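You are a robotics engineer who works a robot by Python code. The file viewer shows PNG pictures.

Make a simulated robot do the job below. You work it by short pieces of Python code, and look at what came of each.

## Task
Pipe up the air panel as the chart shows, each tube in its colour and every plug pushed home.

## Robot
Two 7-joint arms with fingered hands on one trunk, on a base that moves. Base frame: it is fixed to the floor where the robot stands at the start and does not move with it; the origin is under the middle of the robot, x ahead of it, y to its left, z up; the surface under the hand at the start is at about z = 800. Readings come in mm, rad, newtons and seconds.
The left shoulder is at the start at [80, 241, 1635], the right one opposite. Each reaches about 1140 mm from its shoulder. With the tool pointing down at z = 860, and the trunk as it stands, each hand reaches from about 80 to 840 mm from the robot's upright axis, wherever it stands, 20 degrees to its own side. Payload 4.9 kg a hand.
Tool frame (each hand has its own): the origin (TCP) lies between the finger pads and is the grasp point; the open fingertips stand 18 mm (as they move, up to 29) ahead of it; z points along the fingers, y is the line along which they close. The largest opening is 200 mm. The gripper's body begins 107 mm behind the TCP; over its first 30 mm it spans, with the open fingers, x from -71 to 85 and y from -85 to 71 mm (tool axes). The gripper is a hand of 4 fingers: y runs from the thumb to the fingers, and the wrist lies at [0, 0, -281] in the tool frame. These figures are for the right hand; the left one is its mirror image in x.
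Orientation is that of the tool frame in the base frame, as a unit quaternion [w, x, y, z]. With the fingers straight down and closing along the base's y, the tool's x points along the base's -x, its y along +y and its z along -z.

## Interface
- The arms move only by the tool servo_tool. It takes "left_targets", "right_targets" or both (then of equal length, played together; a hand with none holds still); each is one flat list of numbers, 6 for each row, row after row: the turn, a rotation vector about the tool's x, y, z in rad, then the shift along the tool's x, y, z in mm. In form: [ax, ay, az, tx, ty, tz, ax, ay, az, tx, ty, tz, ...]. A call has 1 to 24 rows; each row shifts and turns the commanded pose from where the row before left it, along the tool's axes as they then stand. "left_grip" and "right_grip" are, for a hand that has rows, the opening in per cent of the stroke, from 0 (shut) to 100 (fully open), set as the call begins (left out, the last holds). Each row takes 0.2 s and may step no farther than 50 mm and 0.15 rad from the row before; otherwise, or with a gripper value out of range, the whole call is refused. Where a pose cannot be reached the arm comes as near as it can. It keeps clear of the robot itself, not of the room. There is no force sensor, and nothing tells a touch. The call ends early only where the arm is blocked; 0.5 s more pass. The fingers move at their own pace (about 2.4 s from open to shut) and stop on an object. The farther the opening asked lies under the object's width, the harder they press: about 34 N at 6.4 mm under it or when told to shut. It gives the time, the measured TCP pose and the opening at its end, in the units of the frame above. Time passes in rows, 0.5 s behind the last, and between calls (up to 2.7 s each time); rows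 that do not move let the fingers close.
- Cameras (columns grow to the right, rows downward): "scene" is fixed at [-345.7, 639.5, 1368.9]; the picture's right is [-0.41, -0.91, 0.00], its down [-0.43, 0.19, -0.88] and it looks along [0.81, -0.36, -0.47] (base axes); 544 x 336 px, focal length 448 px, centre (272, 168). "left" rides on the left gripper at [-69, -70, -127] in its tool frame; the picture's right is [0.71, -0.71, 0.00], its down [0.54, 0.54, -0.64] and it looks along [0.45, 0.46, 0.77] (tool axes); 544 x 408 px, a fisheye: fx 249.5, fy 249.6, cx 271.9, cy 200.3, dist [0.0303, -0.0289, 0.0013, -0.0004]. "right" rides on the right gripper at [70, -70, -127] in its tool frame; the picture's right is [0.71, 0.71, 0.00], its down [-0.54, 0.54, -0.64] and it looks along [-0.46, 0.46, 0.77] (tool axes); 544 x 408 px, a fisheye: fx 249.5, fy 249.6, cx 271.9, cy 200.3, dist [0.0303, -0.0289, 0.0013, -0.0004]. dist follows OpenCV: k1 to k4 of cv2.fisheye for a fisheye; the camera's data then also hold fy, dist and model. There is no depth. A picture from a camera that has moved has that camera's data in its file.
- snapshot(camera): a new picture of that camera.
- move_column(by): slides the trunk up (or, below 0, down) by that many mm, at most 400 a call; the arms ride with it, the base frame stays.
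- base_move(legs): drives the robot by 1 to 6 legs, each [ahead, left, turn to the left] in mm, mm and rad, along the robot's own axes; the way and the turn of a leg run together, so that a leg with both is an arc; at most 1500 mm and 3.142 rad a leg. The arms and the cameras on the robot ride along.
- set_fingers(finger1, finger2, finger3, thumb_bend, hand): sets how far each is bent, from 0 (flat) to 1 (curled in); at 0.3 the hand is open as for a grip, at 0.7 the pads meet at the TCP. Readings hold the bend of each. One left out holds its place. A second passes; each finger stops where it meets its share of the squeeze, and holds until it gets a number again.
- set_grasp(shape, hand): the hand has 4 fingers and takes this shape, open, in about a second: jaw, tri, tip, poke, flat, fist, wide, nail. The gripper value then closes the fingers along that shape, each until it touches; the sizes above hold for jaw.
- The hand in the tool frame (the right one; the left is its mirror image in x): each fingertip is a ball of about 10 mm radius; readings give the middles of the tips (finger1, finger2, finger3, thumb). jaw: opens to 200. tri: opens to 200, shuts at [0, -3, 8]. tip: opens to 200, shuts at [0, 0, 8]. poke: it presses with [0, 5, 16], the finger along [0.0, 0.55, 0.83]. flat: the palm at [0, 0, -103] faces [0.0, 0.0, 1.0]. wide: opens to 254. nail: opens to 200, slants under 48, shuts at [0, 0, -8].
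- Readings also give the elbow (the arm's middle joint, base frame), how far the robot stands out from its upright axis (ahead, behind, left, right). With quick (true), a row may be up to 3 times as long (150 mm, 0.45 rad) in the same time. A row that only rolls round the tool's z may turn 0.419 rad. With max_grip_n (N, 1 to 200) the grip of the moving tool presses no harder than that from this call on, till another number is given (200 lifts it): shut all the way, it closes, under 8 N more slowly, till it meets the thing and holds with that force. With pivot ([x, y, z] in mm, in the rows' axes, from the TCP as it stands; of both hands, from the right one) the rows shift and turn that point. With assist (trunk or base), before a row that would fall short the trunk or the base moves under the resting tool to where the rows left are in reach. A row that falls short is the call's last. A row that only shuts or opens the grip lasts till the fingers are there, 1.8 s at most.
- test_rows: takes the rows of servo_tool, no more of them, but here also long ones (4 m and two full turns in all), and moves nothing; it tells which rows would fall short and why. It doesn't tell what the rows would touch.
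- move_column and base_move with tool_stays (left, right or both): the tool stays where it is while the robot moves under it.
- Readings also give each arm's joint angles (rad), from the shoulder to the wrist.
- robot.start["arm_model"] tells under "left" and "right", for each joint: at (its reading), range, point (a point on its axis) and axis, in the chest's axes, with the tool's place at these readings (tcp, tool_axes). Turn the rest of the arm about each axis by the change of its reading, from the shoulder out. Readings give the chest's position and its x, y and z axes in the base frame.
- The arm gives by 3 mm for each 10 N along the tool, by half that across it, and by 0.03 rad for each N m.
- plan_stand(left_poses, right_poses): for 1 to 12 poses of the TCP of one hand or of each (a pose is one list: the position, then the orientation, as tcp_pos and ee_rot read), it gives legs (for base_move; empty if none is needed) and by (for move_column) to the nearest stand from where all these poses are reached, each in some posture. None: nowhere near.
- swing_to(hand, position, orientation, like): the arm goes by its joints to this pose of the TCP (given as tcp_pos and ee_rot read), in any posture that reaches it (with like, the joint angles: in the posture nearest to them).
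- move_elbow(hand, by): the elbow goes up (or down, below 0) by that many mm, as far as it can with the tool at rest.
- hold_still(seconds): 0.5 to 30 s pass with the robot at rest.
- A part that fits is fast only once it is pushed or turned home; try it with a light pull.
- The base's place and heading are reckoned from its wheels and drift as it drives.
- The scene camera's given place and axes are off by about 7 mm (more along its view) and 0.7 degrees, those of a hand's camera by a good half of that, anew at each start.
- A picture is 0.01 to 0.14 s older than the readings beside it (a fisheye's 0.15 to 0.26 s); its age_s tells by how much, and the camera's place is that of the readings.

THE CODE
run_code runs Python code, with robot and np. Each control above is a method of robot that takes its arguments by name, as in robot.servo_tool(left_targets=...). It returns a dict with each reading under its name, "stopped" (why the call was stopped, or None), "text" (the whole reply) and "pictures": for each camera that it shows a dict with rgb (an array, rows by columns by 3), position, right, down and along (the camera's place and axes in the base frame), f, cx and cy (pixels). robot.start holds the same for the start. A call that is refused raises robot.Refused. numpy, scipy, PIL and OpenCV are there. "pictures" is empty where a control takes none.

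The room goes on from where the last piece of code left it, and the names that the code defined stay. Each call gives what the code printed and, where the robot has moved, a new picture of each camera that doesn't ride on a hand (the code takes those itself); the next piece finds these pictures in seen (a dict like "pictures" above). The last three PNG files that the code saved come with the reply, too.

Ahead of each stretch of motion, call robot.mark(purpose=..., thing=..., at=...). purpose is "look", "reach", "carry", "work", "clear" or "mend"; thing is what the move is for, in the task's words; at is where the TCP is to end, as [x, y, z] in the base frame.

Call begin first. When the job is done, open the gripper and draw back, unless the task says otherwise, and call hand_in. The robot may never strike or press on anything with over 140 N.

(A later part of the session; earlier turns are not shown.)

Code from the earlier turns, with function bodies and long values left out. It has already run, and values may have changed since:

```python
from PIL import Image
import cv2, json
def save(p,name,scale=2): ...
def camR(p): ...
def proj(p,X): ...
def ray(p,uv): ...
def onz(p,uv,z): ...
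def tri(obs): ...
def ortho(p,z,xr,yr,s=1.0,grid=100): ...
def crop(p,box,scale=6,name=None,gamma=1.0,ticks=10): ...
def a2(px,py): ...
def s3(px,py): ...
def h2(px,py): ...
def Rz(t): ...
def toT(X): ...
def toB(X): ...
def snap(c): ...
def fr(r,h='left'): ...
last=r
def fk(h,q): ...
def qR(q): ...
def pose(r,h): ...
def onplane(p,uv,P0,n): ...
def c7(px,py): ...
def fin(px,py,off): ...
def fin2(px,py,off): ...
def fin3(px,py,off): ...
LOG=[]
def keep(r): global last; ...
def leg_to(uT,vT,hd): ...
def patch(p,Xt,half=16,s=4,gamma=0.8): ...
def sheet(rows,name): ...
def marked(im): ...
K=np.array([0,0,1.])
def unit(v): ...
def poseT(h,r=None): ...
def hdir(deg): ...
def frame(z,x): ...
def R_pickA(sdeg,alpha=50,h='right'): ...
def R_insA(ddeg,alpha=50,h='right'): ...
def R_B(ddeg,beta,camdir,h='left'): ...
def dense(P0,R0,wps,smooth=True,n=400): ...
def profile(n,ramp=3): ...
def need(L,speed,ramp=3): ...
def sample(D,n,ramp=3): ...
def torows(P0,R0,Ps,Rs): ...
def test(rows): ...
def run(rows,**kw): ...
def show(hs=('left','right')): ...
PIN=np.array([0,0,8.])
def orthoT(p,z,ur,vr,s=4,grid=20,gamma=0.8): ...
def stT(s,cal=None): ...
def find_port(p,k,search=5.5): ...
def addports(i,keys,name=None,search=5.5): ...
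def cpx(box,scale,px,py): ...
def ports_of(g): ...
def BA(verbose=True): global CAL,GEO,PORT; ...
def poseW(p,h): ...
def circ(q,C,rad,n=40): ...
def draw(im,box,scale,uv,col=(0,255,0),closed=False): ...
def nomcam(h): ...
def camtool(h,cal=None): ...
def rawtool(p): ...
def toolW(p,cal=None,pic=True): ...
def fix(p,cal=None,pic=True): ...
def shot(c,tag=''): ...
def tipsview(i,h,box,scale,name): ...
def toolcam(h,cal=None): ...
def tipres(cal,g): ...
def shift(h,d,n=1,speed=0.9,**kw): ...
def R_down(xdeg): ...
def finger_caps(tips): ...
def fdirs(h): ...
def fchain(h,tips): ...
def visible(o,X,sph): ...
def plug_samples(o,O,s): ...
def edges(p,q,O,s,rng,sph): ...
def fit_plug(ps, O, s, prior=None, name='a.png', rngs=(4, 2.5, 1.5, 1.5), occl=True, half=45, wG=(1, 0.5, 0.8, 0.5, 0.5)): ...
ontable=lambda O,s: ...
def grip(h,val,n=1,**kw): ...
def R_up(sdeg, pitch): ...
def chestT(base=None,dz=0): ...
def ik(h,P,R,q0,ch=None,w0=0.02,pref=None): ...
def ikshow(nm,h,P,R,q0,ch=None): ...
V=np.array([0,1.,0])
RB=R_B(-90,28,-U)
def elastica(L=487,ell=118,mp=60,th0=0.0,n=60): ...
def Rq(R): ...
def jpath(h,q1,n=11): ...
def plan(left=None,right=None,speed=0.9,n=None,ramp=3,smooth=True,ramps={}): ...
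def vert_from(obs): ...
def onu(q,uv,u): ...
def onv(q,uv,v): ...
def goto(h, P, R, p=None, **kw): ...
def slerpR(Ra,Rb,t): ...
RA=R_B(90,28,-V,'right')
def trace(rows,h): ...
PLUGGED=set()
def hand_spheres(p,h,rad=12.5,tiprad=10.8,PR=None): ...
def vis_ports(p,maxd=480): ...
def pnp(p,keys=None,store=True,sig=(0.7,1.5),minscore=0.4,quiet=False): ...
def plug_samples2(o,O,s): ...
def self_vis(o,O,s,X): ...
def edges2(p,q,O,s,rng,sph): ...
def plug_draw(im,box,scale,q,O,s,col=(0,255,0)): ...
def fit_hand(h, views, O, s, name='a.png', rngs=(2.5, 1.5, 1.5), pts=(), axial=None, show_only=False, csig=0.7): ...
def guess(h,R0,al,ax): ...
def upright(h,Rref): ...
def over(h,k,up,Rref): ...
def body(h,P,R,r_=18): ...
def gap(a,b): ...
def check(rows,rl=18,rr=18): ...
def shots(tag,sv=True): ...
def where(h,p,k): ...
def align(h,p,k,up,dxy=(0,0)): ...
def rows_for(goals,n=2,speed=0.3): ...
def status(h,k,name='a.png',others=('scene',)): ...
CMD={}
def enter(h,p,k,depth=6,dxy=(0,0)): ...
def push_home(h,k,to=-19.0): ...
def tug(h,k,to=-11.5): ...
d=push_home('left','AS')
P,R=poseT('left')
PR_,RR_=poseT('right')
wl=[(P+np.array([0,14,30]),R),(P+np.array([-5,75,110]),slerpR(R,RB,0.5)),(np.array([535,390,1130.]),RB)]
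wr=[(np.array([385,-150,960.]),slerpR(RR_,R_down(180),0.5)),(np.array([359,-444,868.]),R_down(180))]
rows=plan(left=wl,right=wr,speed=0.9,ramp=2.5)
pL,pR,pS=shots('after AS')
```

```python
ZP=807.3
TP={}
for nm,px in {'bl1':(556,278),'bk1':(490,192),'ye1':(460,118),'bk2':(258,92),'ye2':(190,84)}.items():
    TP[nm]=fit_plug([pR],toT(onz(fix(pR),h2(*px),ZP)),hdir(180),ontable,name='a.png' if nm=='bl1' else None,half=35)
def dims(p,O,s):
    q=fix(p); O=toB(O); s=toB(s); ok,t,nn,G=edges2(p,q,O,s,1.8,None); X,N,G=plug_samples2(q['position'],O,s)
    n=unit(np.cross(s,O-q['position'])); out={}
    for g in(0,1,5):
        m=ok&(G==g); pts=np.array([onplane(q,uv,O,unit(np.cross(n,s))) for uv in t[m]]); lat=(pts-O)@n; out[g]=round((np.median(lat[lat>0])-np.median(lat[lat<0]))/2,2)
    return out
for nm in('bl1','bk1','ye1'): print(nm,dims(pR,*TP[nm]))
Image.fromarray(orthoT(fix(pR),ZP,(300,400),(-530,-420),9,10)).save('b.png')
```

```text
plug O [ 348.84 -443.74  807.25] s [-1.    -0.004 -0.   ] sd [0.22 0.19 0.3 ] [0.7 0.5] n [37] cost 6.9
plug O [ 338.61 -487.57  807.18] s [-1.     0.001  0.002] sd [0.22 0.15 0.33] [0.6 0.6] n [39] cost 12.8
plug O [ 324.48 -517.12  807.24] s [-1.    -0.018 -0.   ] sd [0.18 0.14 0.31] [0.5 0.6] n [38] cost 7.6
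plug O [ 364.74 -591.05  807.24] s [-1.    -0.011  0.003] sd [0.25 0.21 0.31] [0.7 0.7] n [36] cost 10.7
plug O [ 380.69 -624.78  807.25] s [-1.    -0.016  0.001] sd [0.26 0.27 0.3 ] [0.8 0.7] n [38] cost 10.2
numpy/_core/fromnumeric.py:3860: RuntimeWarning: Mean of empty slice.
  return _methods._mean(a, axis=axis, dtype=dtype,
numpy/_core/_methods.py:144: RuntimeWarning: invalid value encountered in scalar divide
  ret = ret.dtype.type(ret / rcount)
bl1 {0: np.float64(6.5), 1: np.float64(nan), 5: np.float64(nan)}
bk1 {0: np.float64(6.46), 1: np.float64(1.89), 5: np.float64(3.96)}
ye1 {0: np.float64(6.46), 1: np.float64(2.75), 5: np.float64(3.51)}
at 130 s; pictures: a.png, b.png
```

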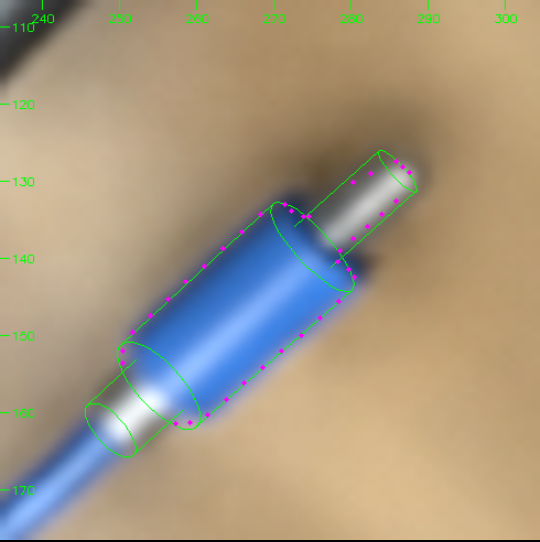

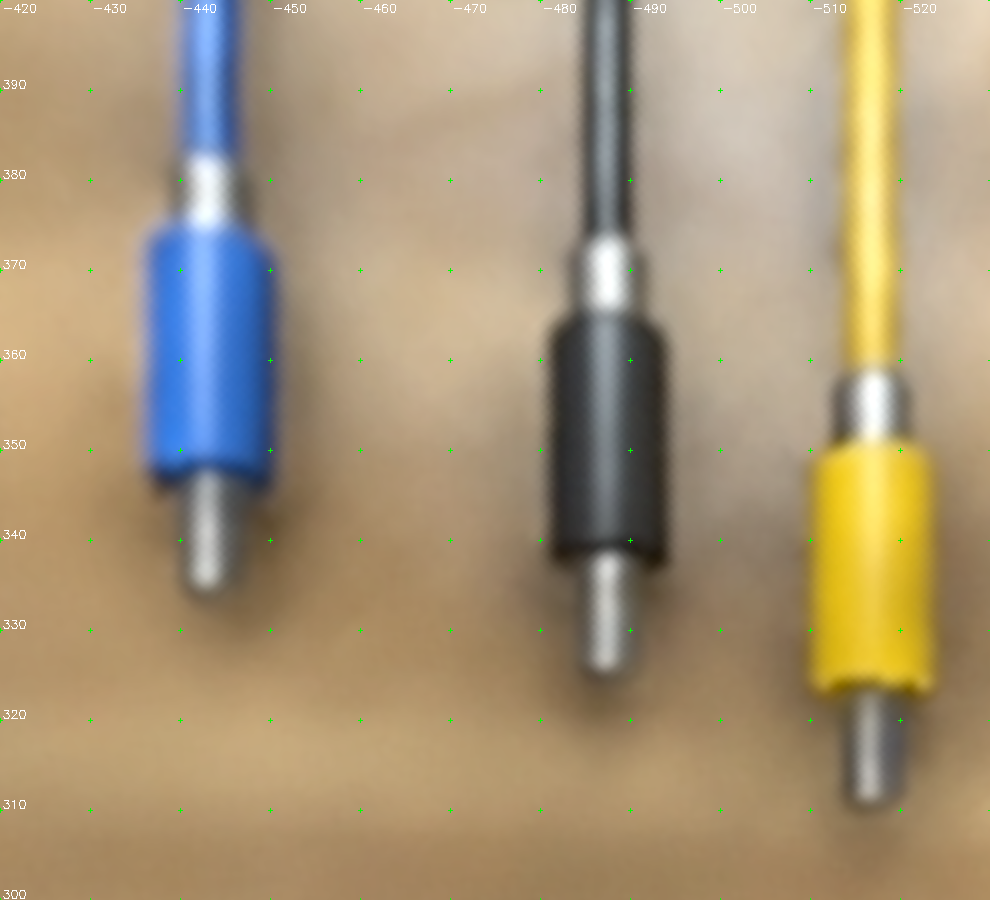

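```python
SL,STR,FL=26.0,3.2,8.0
tc=toolcam('right')
def cap(uv,off): return onplane(tc,uv,np.array([off,0,0.]),np.array([1.,0,0])).round(1)[1:]
print([ (p['id'],p['tag']) for p in LOG if 'nail' in p['tag'] and p['cam']=='right'])
for off in(10,11.5):
    print('down: thumb DIP',cap(cpx((180,110),6,200,270),off),'f2 DIP',cap(cpx((180,110),6,868,770),off),'| lifted thumb PIP',cap(h2(341,327),off),'DIP',cap(h2(455,323),off),'f2 DIP',cap(h2(631,465),off),'PIP',cap(h2(693,568),off))
ps=[p for p in LOG if p['tag']=='nail down' and p['cam']=='right'][0]; save(ps,'a.png')
```

```text
[(23, 'nail open'), (24, 'nail narrow'), (26, 'nail down'), (28, 'nail shut'), (29, 'nail lift')]
down: thumb DIP [-47.6 -19.9] f2 DIP [ 46.4 -18. ] | lifted thumb PIP [-64.2 -46.4] DIP [-38.7 -16.3] f2 DIP [ 35.8 -19.3] PIP [ 64.5 -47.8]
down: thumb DIP [-48.1 -22.5] f2 DIP [ 43.8 -20.5] | lifted thumb PIP [-64.3 -48.4] DIP [-39.5 -18.9] f2 DIP [ 33.3 -21.8] PIP [ 61.4 -49.7]
at 130 s; pictures: a.png
```

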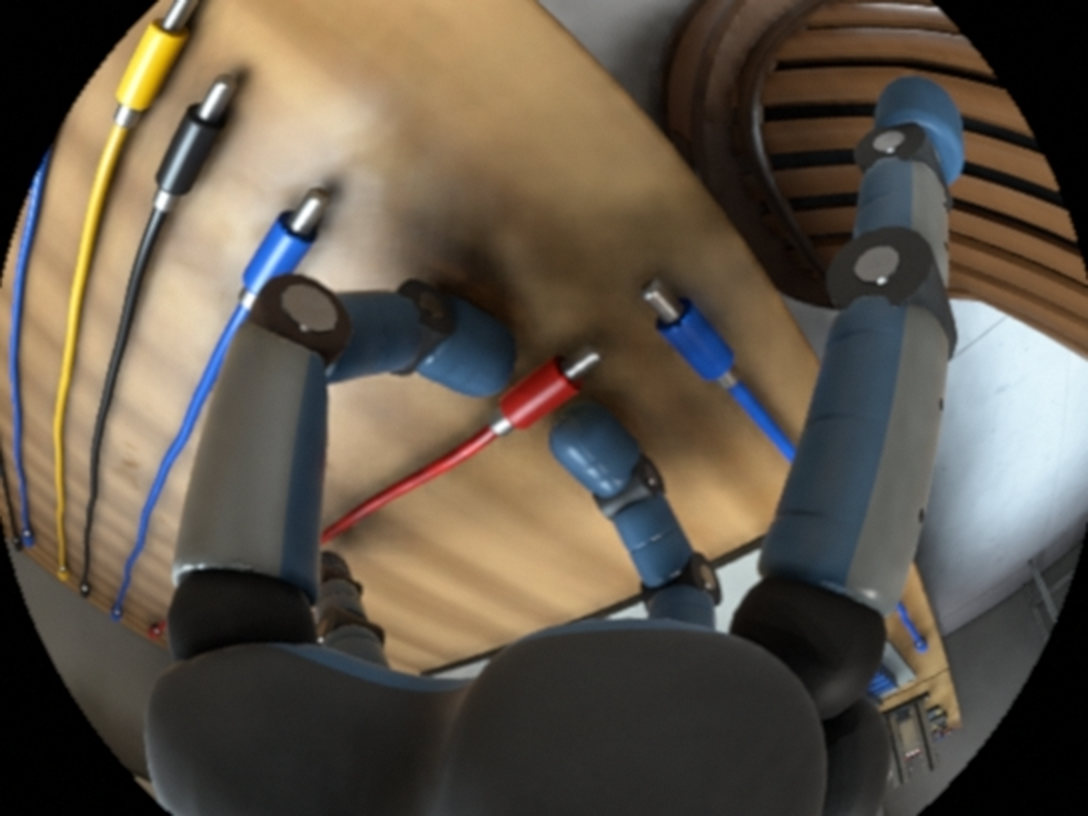

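```python
O,s=fit_plug([pR],*TP['bl1'],ontable,name=None,half=35)
c=O-s*14+V*12; xdeg=np.degrees(np.arctan2(s[1],s[0]))
G2=np.array([484,-276,905.]); WB=G2-RB[:,2]*160
wl=[(np.array([500,120,1140.]),RB),(np.array([488,-110,1100.]),RB),(WB,RB)]
rows=plan(left=wl,right=[(np.array([c[0],c[1],824.]),R_down(xdeg))],speed=0.95,ramp=2.5); test(rows)
robot.mark(purpose="reach",thing="blue tube's near plug",at=toB([c[0],c[1],803]).round().tolist())
r=run(rows,right_grip=20.5,left_grip=45,max_grip_n=30); show(); print(last['right_gripper_width'])
p=shot('right','nail narrow'); tipsview(p['id'],'right',(150,90,350,270),5,'a.png')
```

```text
plug O [ 348.83 -443.81  807.23] s [-1.    -0.012  0.001] sd [0.22 0.19 0.31] [0.7 0.5] n [38] cost 7.2
16 rows; every row is in reach
left fingertips at the last pose, as now bent (base frame): [[505.0, 55.0, 1049.0], [546.0, 81.0, 1049.0], [523.0, 116.0, 1027.0], [483.0, 91.0, 1026.0]]
right fingertips at the last pose, as now bent (base frame): [[418.0, -248.0, 834.0], [479.0, -79.0, 815.0], [653.0, -96.0, 829.0], [599.0, -263.0, 815.0]]
left [ 480.4 -200.2 1044.7] z [-0.003 -0.465 -0.885] x [ 0.711  0.621 -0.329] q [0.52, 0.569, -1.496, 1.723, 0.813, -1.314, 0.26] elb [ 259.  283. 1259.] [0.52, 0.52, 0.52, 0.52] [[-55.1, 0.6, 7.6], [-0.3, 55.1, 8.2], [55.1, -0.6, 8.2], [0.2, -55.3, 7.9]]
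right [ 362.9 -433.6  823.1] z [ 0.001  0.002 -1.   ] x [-1.    -0.005 -0.001] q [1.607, 0.86, -2.323, 1.669, 0.668, -1.096, -0.986] elb [  50. -610. 1322.] [0.0, 0.67, 0.0, 0.57] [[146.4, 0.4, -13.3], [0.5, 29.6, -8.2], [-140.7, -0.5, -8.0], [-0.5, -30.5, -7.9]]
t 134.0 base [-49.8 -48.4] 0.0108 chest z 1634.5
40.3
at 134 s; pictures: scene, a.png
```

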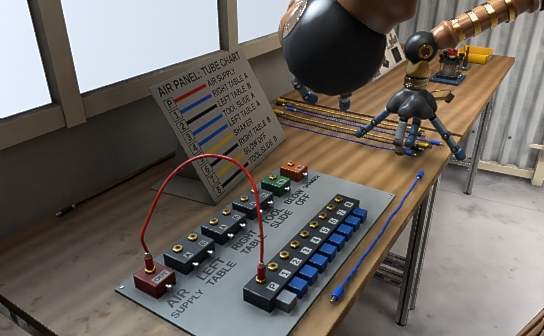

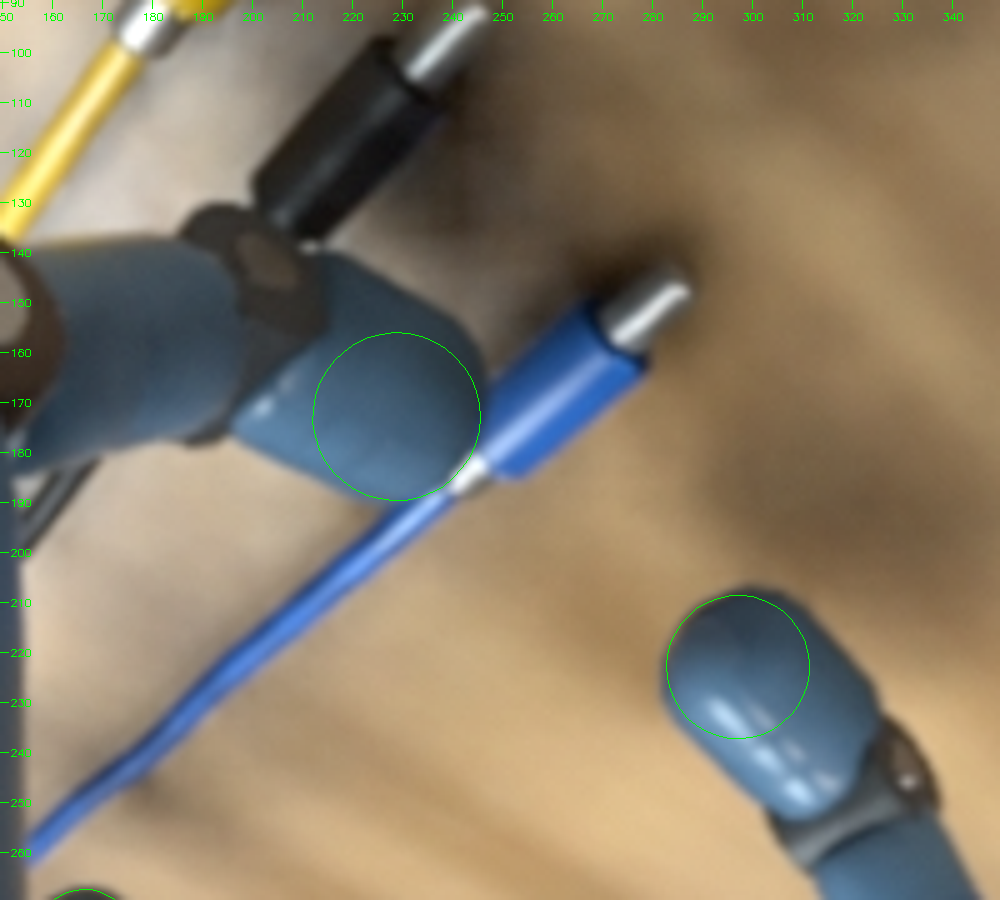

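```python
def path(h,pts,R=None,**kw):
    P0,R0=poseT(h); R=R0 if R is None else R
    return run({h:torows(P0,R0,[np.array(p,float) for p in pts],[R]*len(pts))},**kw)
P,R=poseT('right')
r=path('right',[[c[0],P[1],816],[c[0],P[1]+0.5,810],[c[0],P[1]+2,807],[c[0],P[1]+9,806.5],[c[0],P[1]+15,805],[c[0],P[1]+15,803.3]]); show(['right'])
p=shot('right','nail down'); tipsview(p['id'],'right',(150,90,350,270),5,'a.png')
r=grip('right',0,max_grip_n=5); show(['right']); print(last['right_gripper_width'])
p=shot('right','nail shut'); tipsview(p['id'],'right',(150,90,350,270),5,'b.png')
```

```text
right [ 363.8 -417.3  804.4] z [ 0.001 -0.004 -1.   ] x [-1.    -0.005 -0.001] q [1.583, 0.822, -2.33, 1.627, 0.634, -1.084, -0.963] elb [  60. -595. 1307.] [0.0, 0.67, 0.0, 0.57] [[146.4, 0.4, -13.3], [0.5, 29.6, -8.2], [-142.1, 0.8, -9.0], [0.6, -28.4, -8.6]]
t 135.6 base [-49.8 -48.3] 0.0108 chest z 1635.6
right [ 362.4 -418.6  802.5] z [ 0.01   0.005 -1.   ] x [-1.    -0.002 -0.01 ] q [1.59, 0.824, -2.335, 1.623, 0.639, -1.068, -0.97] elb [  54. -595. 1309.] [0.13, 0.73, 0.12, 0.63] [[133.9, 0.2, -3.5], [0.5, 15.1, -7.8], [-133.5, 0.0, -2.6], [-0.6, -14.4, -8.6]]
t 137.6 base [-49.8 -48.4] 0.0108 chest z 1634.5
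10.0
at 138 s; pictures: scene, a.png, b.png
```

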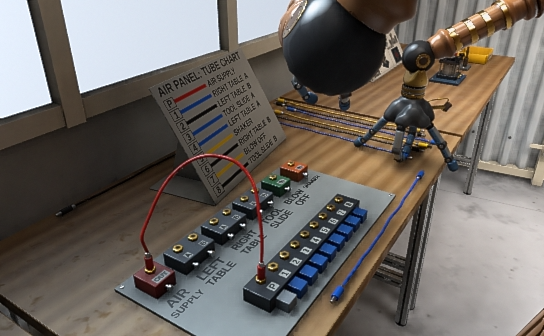

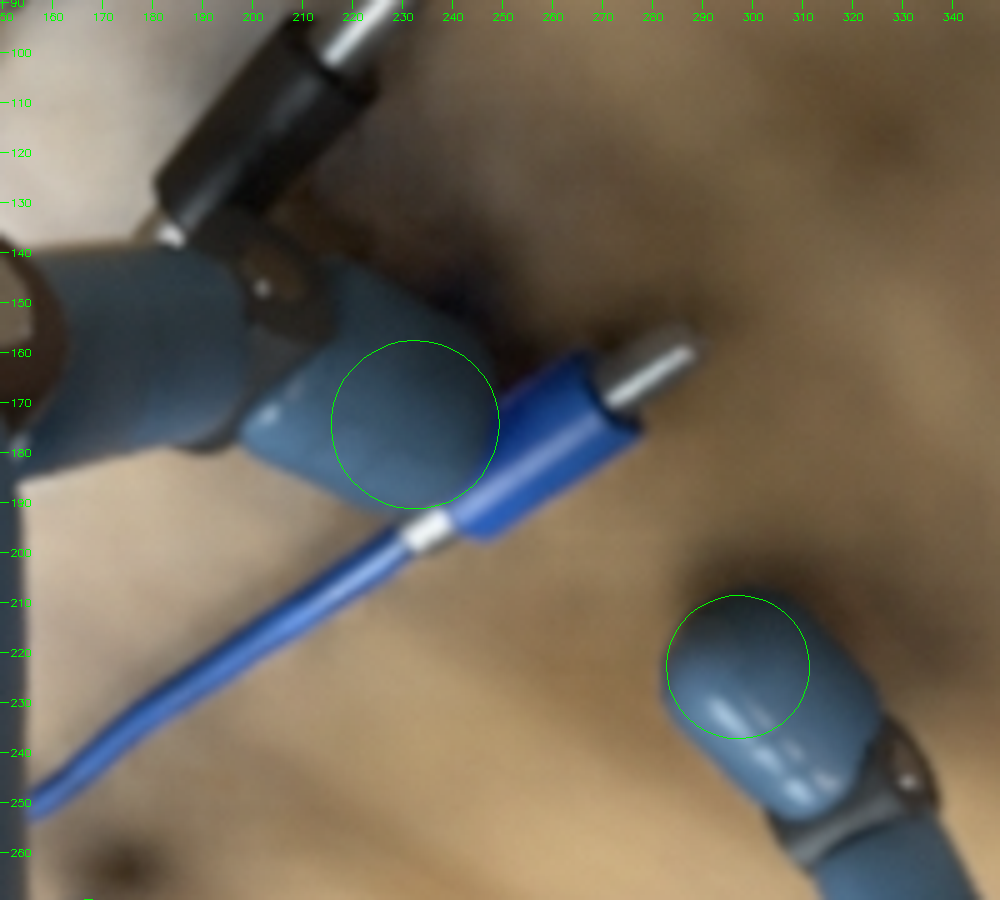

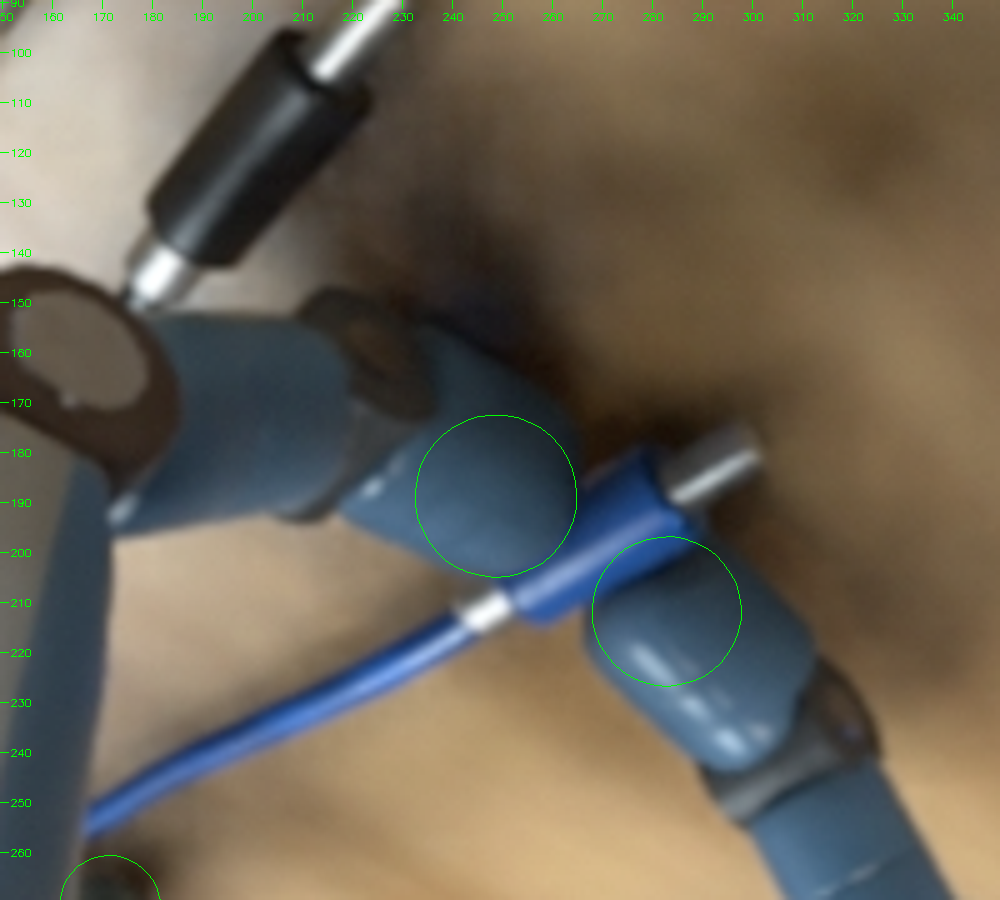

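```python
def lift_check(thing):
    robot.mark(purpose="carry",thing=thing,at=toB([480,-290,1420]).round().tolist())
    r=shift('right',[0,0,24],n=3); w=last['right_gripper_width']; print('width',w,last['right_fingertips'])
    p=shot('right','nail lift'); tipsview(p['id'],'right',(180,110,340,270),4,'a.png'); return w
def raise_tube(ztouch=1332,vmid=None):
    P,R=poseT('right'); v0=P[1]
    wps=[(np.array([P[0]+25,v0+8,950.]),R_up(165,8)),(np.array([440,0.45*v0+0.55*-320,1150.]),R_up(125,40)),(np.array([480,-295,ztouch]),R_up(95,78))]
    return run(plan(right=wps,speed=0.85),max_grip_n=8)
w=lift_check('blue tube')
if w>5.5: 
    r=raise_tube(); show(); print(last['right_gripper_width'])
    pL,pR,pS=shots('lifted',False); save(pL,'b.png'); save(pS,'c.png')
```

```text
width 9.9 [[120.4, -0.5, 3.8], [0.5, 15.1, -7.8], [-128.2, 0.0, -0.5], [-0.6, -14.4, -8.6]]
left [ 480.3 -200.3 1044.7] z [-0.003 -0.465 -0.885] x [ 0.711  0.621 -0.329] q [0.52, 0.569, -1.497, 1.724, 0.812, -1.314, 0.26] elb [ 257.  283. 1257.] [0.52, 0.52, 0.52, 0.52] [[-55.1, 0.6, 7.6], [-0.3, 55.1, 8.2], [55.1, -0.6, 8.2], [0.2, -55.3, 7.9]]
right [ 480.7 -292.  1333. ] z [-0.088  0.973 -0.214] x [-0.018  0.213  0.977] q [1.501, 0.761, -1.436, 1.813, 2.136, -1.569, 0.271] elb [  93. -596. 1313.] [0.26, 0.73, 0.26, 0.63] [[116.2, 0.1, 5.6], [0.4, 14.7, -7.1], [-116.1, 0.0, 6.3], [0.1, -11.7, -8.7]]
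t 144.0 base [-49.8 -48.4] 0.0108 chest z 1634.4
6.9
at 144 s; pictures: scene, a.png, b.png, c.png
```

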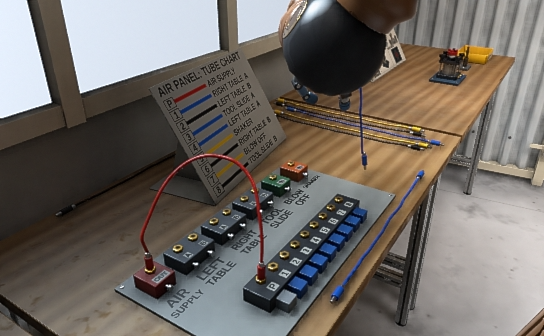

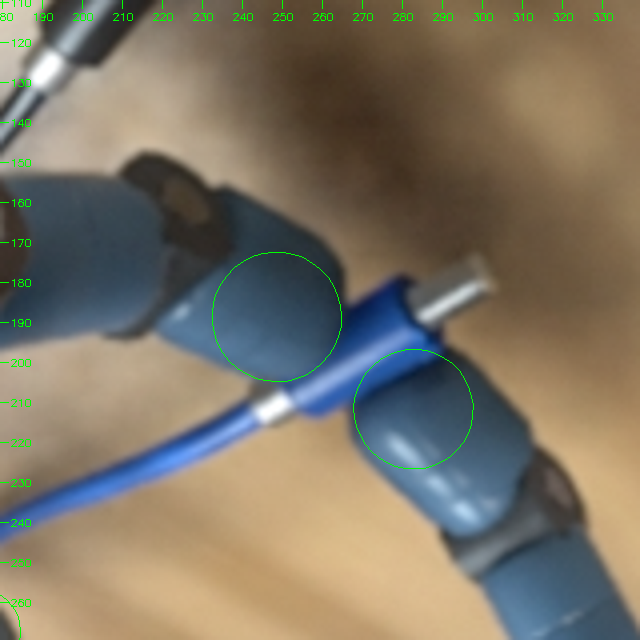

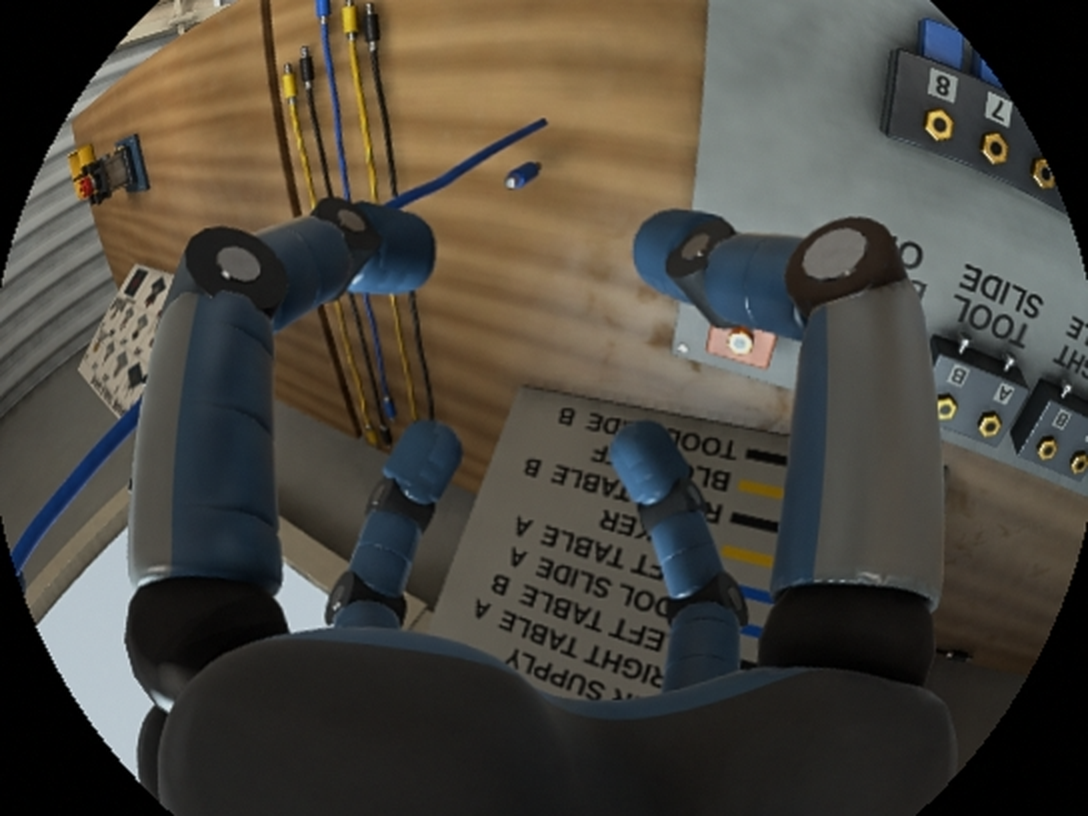

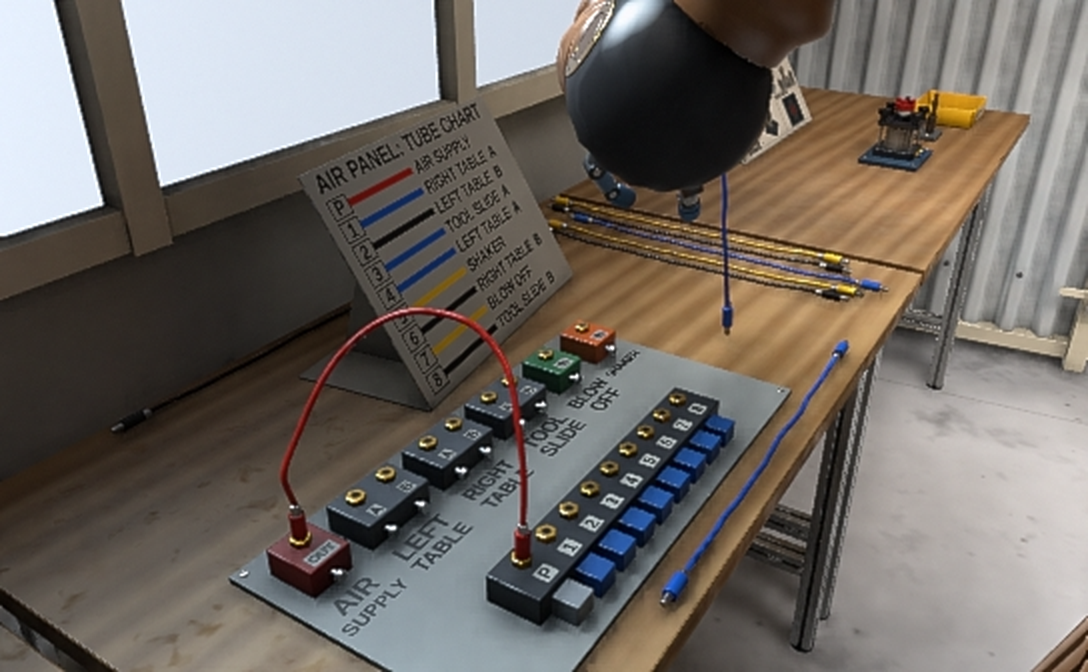

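```python
ims=[]
for i in range(4):
    if i: r=keep(robot.hold_still(seconds=0.5))
    pS=shot('scene','h'); pL=shot('left','h')
    a=crop(pS,(310,120,390,200),4,None,0.8); cv2.putText(a,str(last['time']),(30,290),0,0.6,(255,255,255),1)
    ims.append(np.vstack([a,crop(pL,(180,30,340,190),2,None,0.8,20)]))
sheet([ims],'a.png')
```

```text
at 149 s; pictures: scene, a.png
```

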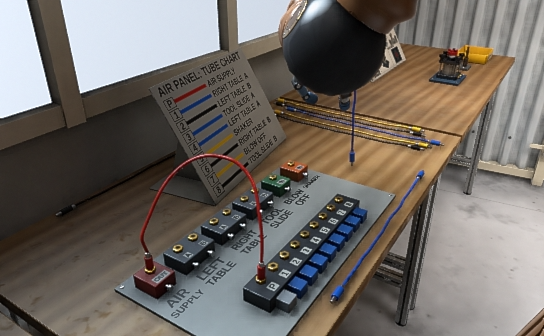

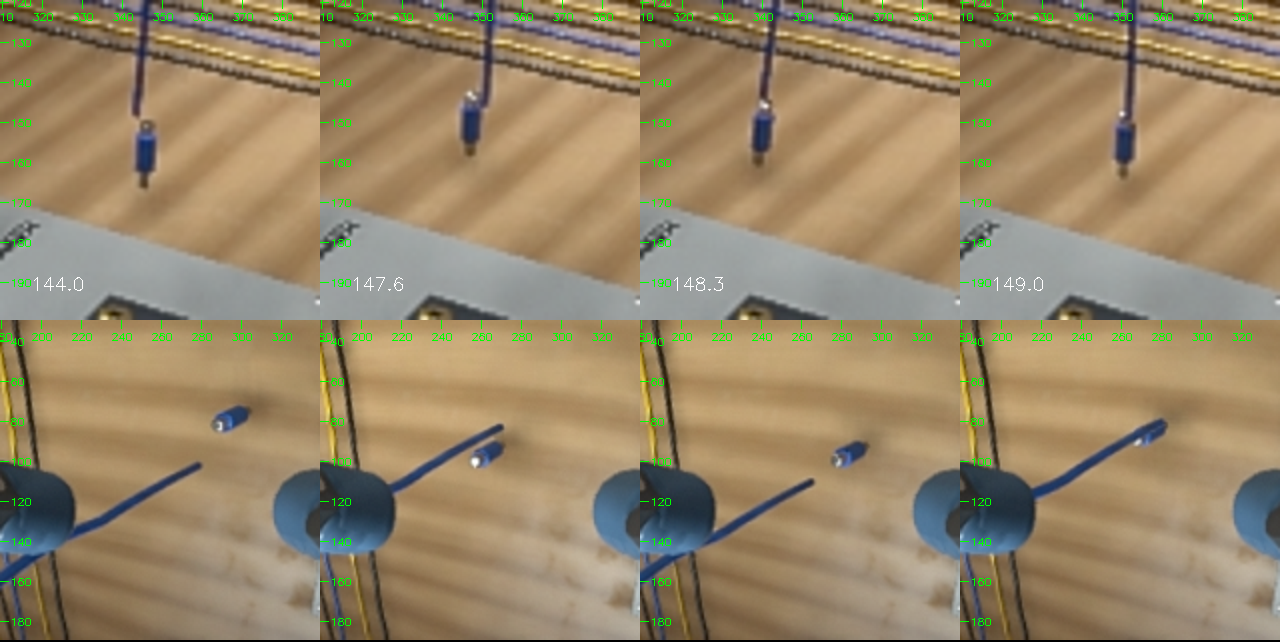

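```python
X,e=tri([(fix(pL),(277,89)),(fix(pS),(345.5,154))]); X=toT(X); print(X,e,X-poseT('right')[0])
def meet(X,dz,back=32,wait=7):
    P,R=poseT('right'); g=X+np.array([0,0,dz+2]); pre=g-RB[:,2]*back-RB@PIN
    robot.mark(purpose="reach",thing="the tube's hanging plug",at=toB(g-RB@PIN).round().tolist())
    r=run(plan(left=[(pre,RB)],right=[(P+dz*K,R)],speed=0.4,n=8),left_grip=32)
    if wait: r=keep(robot.hold_still(seconds=wait))
    return g
def still(h,g,name='a.png',n=2):
    ims=[]
    for i in range(n):
        if i: keep(robot.hold_still(seconds=0.5))
        p=shot(h,'pre'); pS=shot('scene','pre'); c=proj(fix(pS),toB(g)).astype(int)
        ims.append(np.vstack([crop(p,(210,100,330,220),4,None,0.75),crop(pS,(c[0]-30,c[1]-30,c[0]+30,c[1]+30),8,None,0.75)]))
    sheet([ims],name); return p,pS
g=meet(X,75)
pL,pS=still('left',g); show()
```

```text
[ 481.01266114 -300.65839666  827.40106327] [array([0.4, 1.3]), array([0.7, 0.1])] [ 1.57377565e-01 -8.54806431e+00 -5.05498937e+02]
left [ 482.1 -281.5  940.3] z [-0.001 -0.467 -0.884] x [ 0.71   0.623 -0.329] q [0.206, 0.564, -1.403, 1.365, 0.799, -1.051, 0.244] elb [ 276.  209. 1260.] [0.57, 0.57, 0.57, 0.57] [[-41.8, -0.5, 8.7], [0.1, 41.3, 7.7], [41.4, -0.4, 7.6], [0.3, -41.1, 9.0]]
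right [ 479.3 -292.3 1406.5] z [-0.086  0.974 -0.208] x [-0.017  0.207  0.978] q [1.459, 0.833, -1.346, 1.895, 2.213, -1.532, 0.396] elb [ 110. -617. 1342.] [0.26, 0.73, 0.26, 0.63] [[116.2, 0.1, 5.6], [0.4, 14.7, -7.1], [-116.1, 0.0, 6.3], [0.1, -11.7, -8.7]]
t 159.2 base [-49.8 -48.4] 0.0108 chest z 1634.6
at 159 s; pictures: scene, a.png
```

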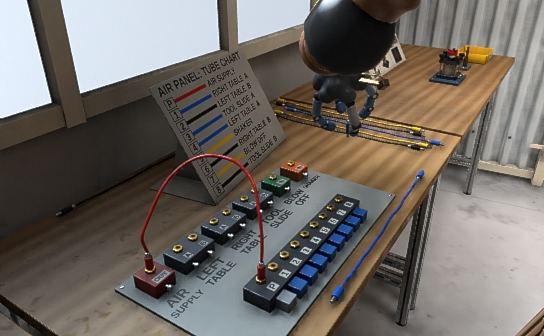

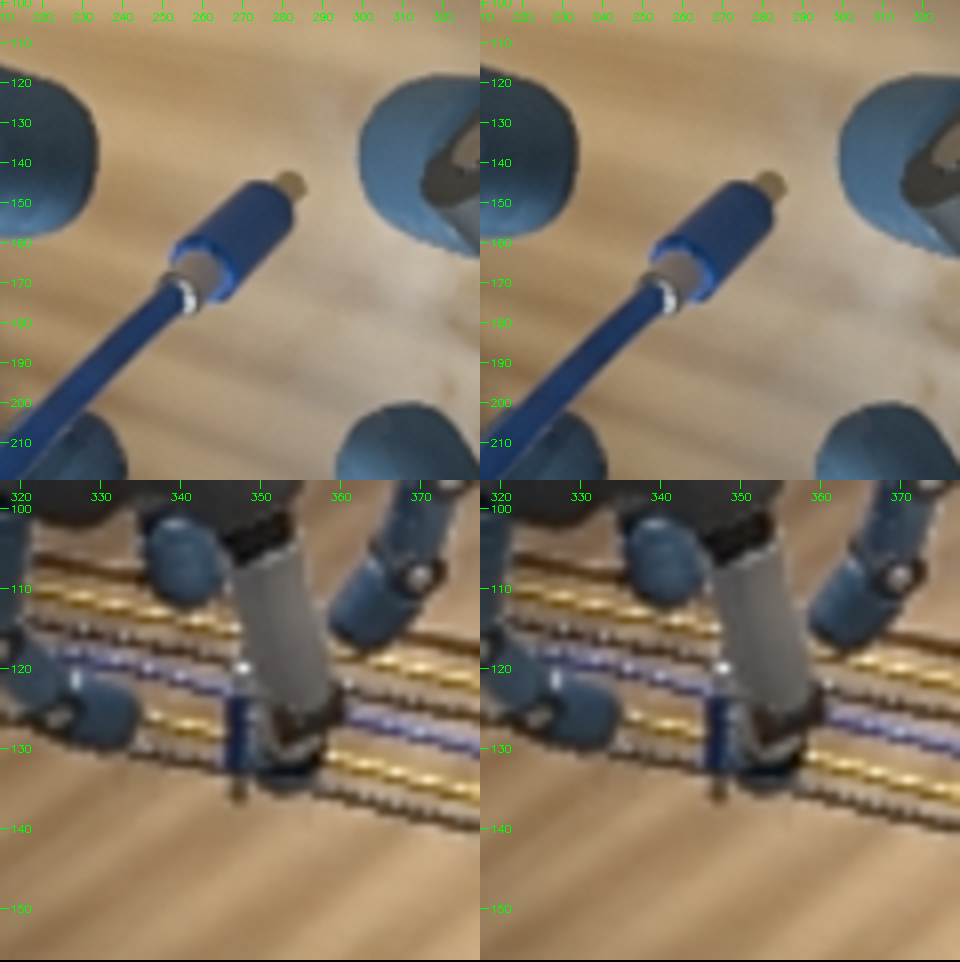

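```python
def take(h,p,pS,uv,uvS,R,ax=16.5,X=None):
    if X is None: X,e=tri([(fix(p),uv),(fix(pS),uvS)]); X=toT(X); print('tri',X.round(1),e)
    O,s=fit_plug([p]+([pS] if pS else []),X-13*K,-K,lambda O,s:np.r_[(s+K)/0.1,(O[2]-X[2]+13)/2.5],half=30,rngs=(3,2,1.5,1.5))
    return O,s
def close_on(h,p,O,s,R,ax=16.5):
    g=O-s*ax
    robot.mark(purpose="reach",thing="the tube's hanging plug",at=toB(g-R@PIN).round().tolist())
    r=goto(h,g-R@PIN,R,p,speed=0.3,max_grip_n=32,**{h+'_grip':25})
    r=grip(h,0); print(h,'width',last[h+'_gripper_width'],last[h+'_fingertips'])
    p=shot(h,'held'); 
    fit_hand(h,[(p,p)],*guess(h,R,14,ax),name='b.png',axial=ax); return p
O,s=take('left',pL,pS,(268.5,159),(347.7,127.5),RB)
pL=close_on('left',pL,O,s,RB)
```

```text
tri [ 481.7 -298.   906.2] [array([-0.1,  0.6]), array([0.1, 0.1])]
plug O [ 481.87 -298.55  893.04] s [ 0.024 -0.033 -0.999] sd [0.46 0.39 0.72] [1.  0.7] n [33, 25] cost 10.3
left width 11.0 [[-13.3, -1.0, 6.7], [-0.4, 12.7, 7.0], [13.6, -0.4, 6.8], [0.2, -12.8, 6.7]]
left O [ 1.01 -3.52 24.61] s [ 0.083 -0.18   0.98 ] tilt 11.5 tip [ 2.09 -5.86 37.36] sd tip [0.58 1.08 0.97] sd ang [0.8 1.7] axial 18.2 off [ 0.7  0.2 -0. ] n [25]
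at 162 s; pictures: scene, a.png, b.png
```

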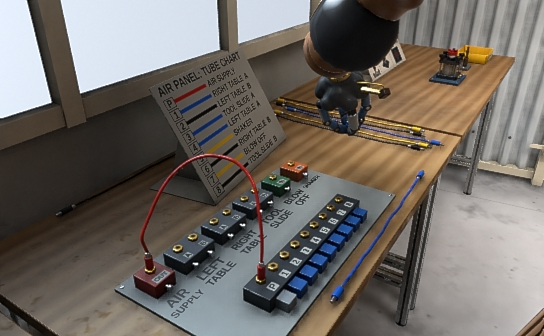

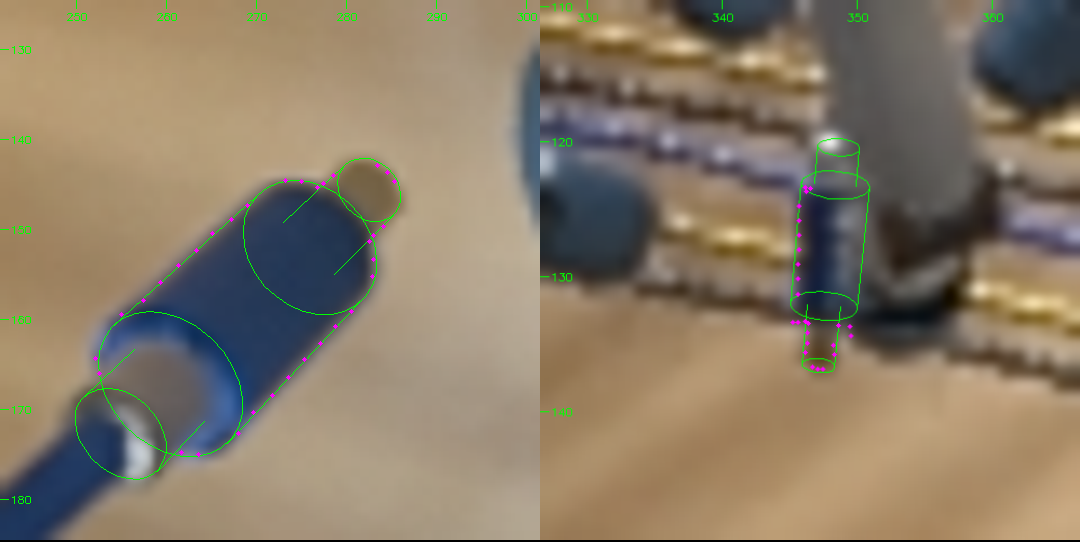

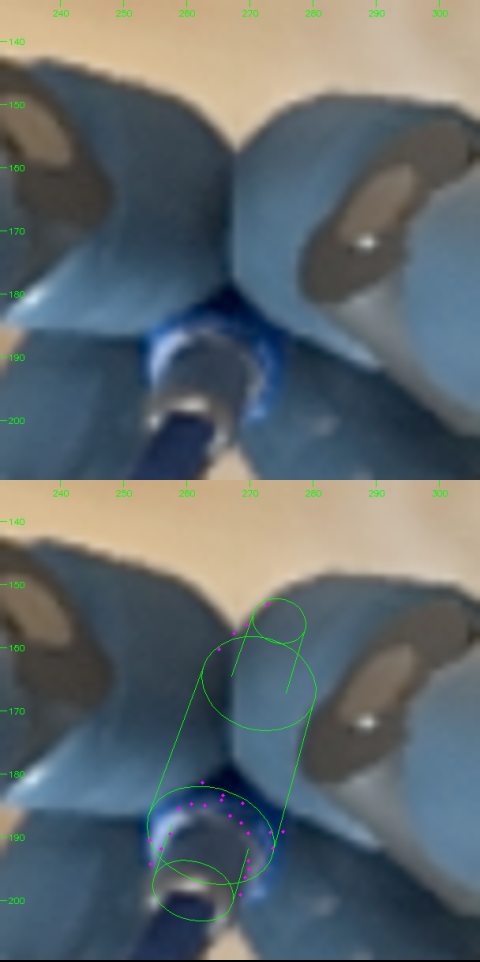

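```python
def swap(Bh=np.array([480,-130,1290.]),off=np.array([10,-158,-338.]),go=True):
    PB0,_=poseT('left'); PA0,R0=poseT('right'); PA1=Bh+off
    wl=[(PB0+(Bh-PB0)*[0.4,0.4,0.33],RB),(PB0+(Bh-PB0)*[0.75,0.75,0.67],RB),(Bh,RB)]
    wr=[(np.array([PA0[0]-5,PA0[1]-175,PA0[2]-80]),slerpR(R0,RA,0.33)),(np.array([PA1[0]-8,PA1[1]-170,PA1[2]+140]),slerpR(R0,RA,0.7)),(PA1,RA)]
    rows=plan(left=wl,right=wr,speed=0.95,ramp=3); check(rows,18,60); test(rows); return rows,PA1
rows,PA1=swap()
```

```text
dist [484, 453, 418, 382, 328, 284, 283, 312, 330, 356, 373] gap [161, 196, 237, 243, 214, 197, 188, 210, 210, 215, 216]
21 rows; every row is in reach
left fingertips at the last pose, as now bent (base frame): [[471.0, 136.0, 1287.0], [488.0, 145.0, 1288.0], [479.0, 159.0, 1279.0], [463.0, 149.0, 1279.0]]
right fingertips at the last pose, as now bent (base frame): [[538.0, -82.0, 909.0], [558.0, 20.0, 964.0], [598.0, 129.0, 986.0], [583.0, 16.0, 956.0]]
at 162 s; pictures: scene
```

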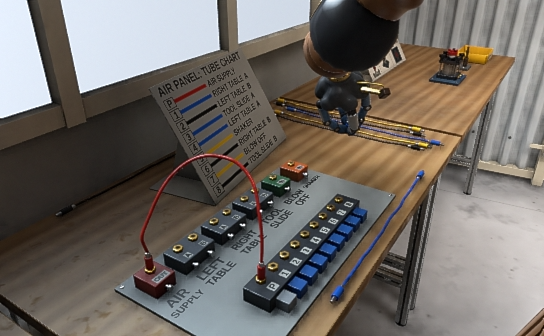

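```python
robot.mark(purpose="carry",thing="blue tube, its second plug to where it can be gripped for plugging in",at=toB(PA1).round().tolist())
r=run(rows); show(); print(last['right_gripper_width'],last['left_gripper_width'])
pL,pR,pS=shots('swap end')
```

```text
left [ 481.3 -126.7 1291.4] z [-0.003 -0.471 -0.882] x [ 0.707  0.623 -0.335] q [0.536, 0.787, -1.241, 2.11, 1.101, -1.693, 0.504] elb [ 327.  330. 1330.] [0.69, 0.7, 0.69, 0.68] [[-13.3, -1.0, 6.7], [-0.2, 12.3, 5.8], [13.6, -0.4, 6.8], [0.2, -12.8, 6.7]]
right [ 490.6 -288.9  953.4] z [-0.001  0.474 -0.881] x [-0.707 -0.623 -0.334] q [1.41, 0.78, -1.92, 1.656, 1.204, -1.189, -2.011] elb [ 119. -577. 1308.] [0.26, 0.73, 0.26, 0.63] [[116.2, 0.1, 5.6], [0.2, 14.4, -8.3], [-116.1, 0.0, 6.3], [0.1, -11.7, -8.7]]
t 166.8 base [-49.8 -48.4] 0.0108 chest z 1634.5
7.0 11.1
at 167 s; pictures: scene, left.png, right.png, scene.png
```

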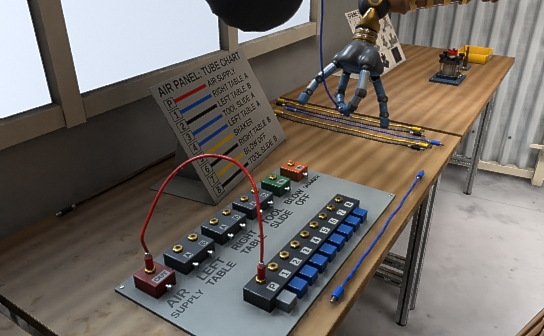

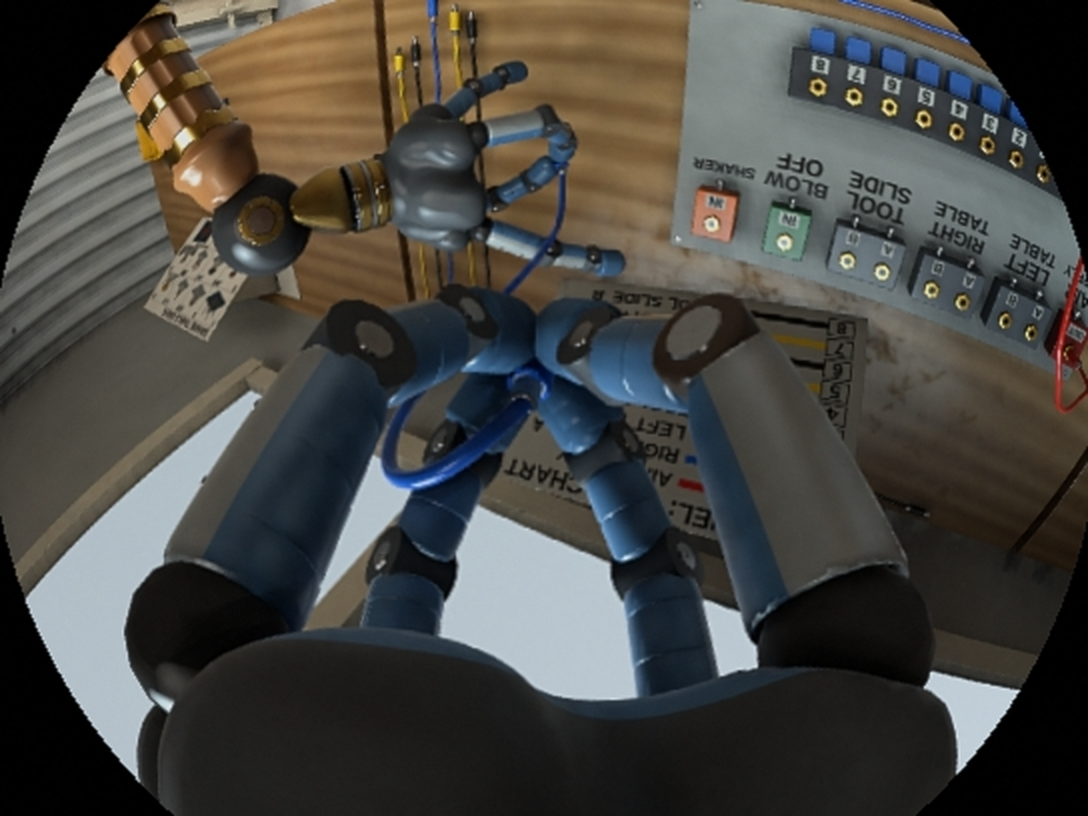

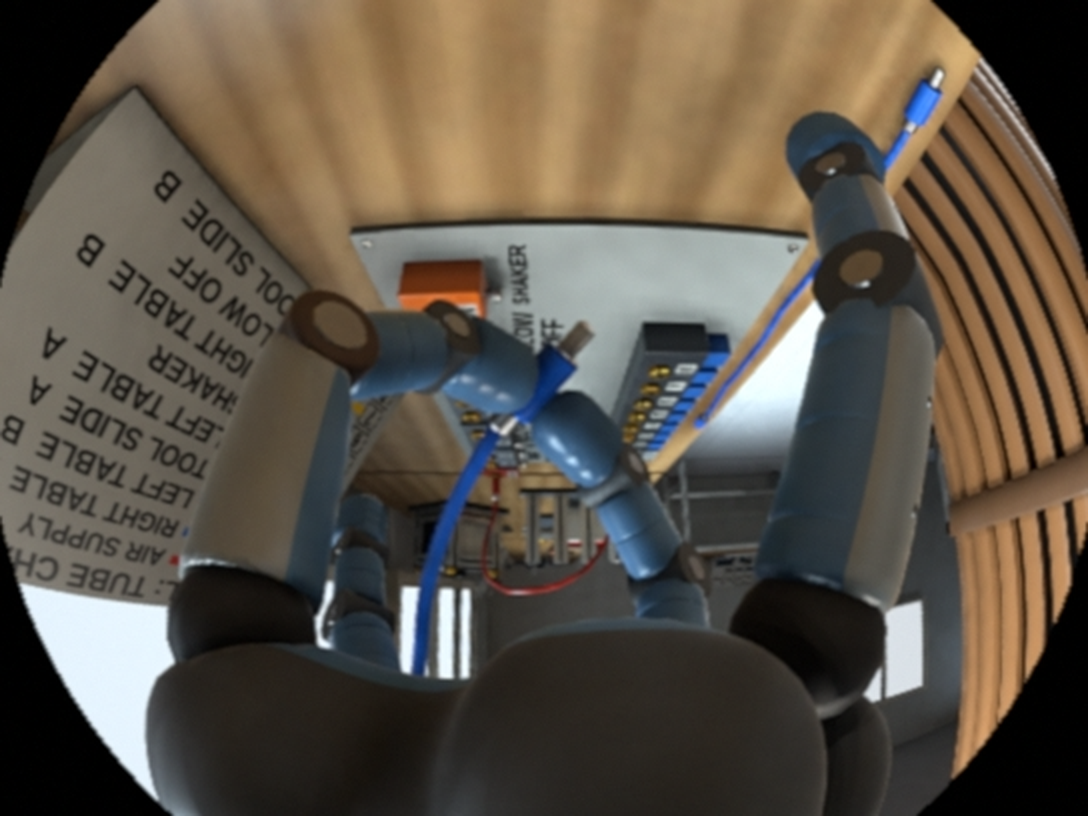

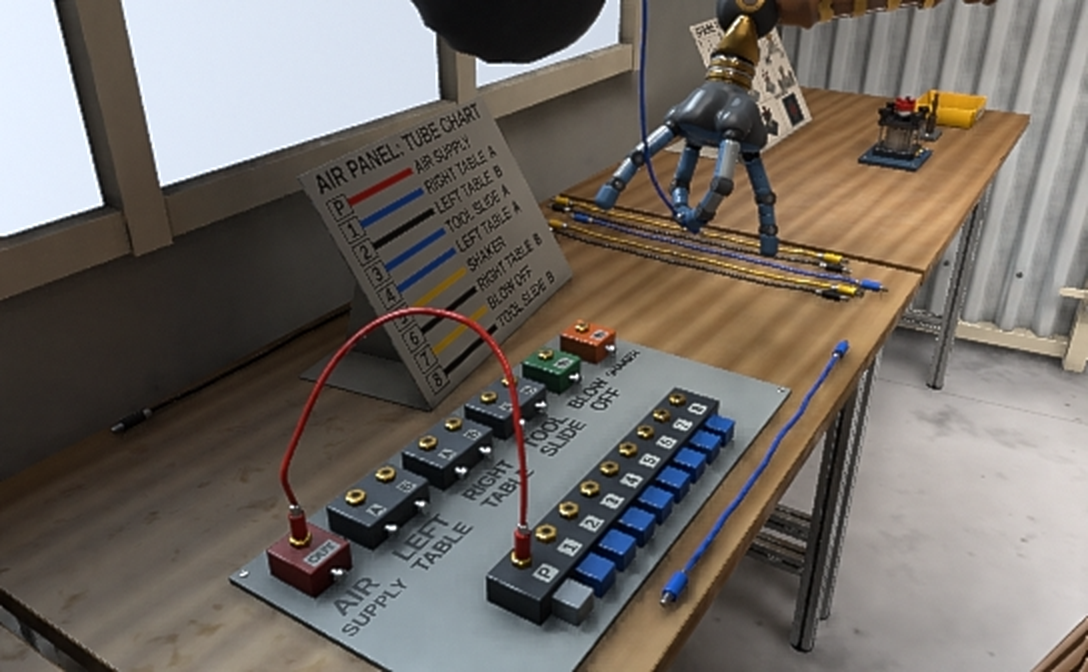

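```python
def regrip_pre(eq=np.array([24,-100,-376.]),wait=6):
    g=poseT('left')[0]+eq
    robot.mark(purpose="reach",thing="the tube's second plug",at=toB(g-RA@PIN).round().tolist())
    keep(robot.set_grasp(shape='jaw',hand='right'))
    run(plan(right=[(g-RA[:,2]*32-RA@PIN,RA)],speed=0.4,n=8),right_grip=35,max_grip_n=32)
    keep(robot.hold_still(seconds=wait)); return g
g=regrip_pre()
pR,pS=still('right',g); show(['right'])
```

```text
right [ 506.4 -244.9  950.9] z [ 0.002  0.469 -0.883] x [-0.707 -0.624 -0.332] q [1.319, 0.745, -1.89, 1.642, 1.154, -1.176, -1.936] elb [ 139. -559. 1298.] [0.56, 0.56, 0.56, 0.56] [[44.4, 0.8, 8.1], [0.3, 45.2, 7.6], [-44.0, 0.6, 8.2], [0.2, -43.7, 8.8]]
t 176.7 base [-49.8 -48.4] 0.0108 chest z 1634.5
at 177 s; pictures: scene, a.png
```

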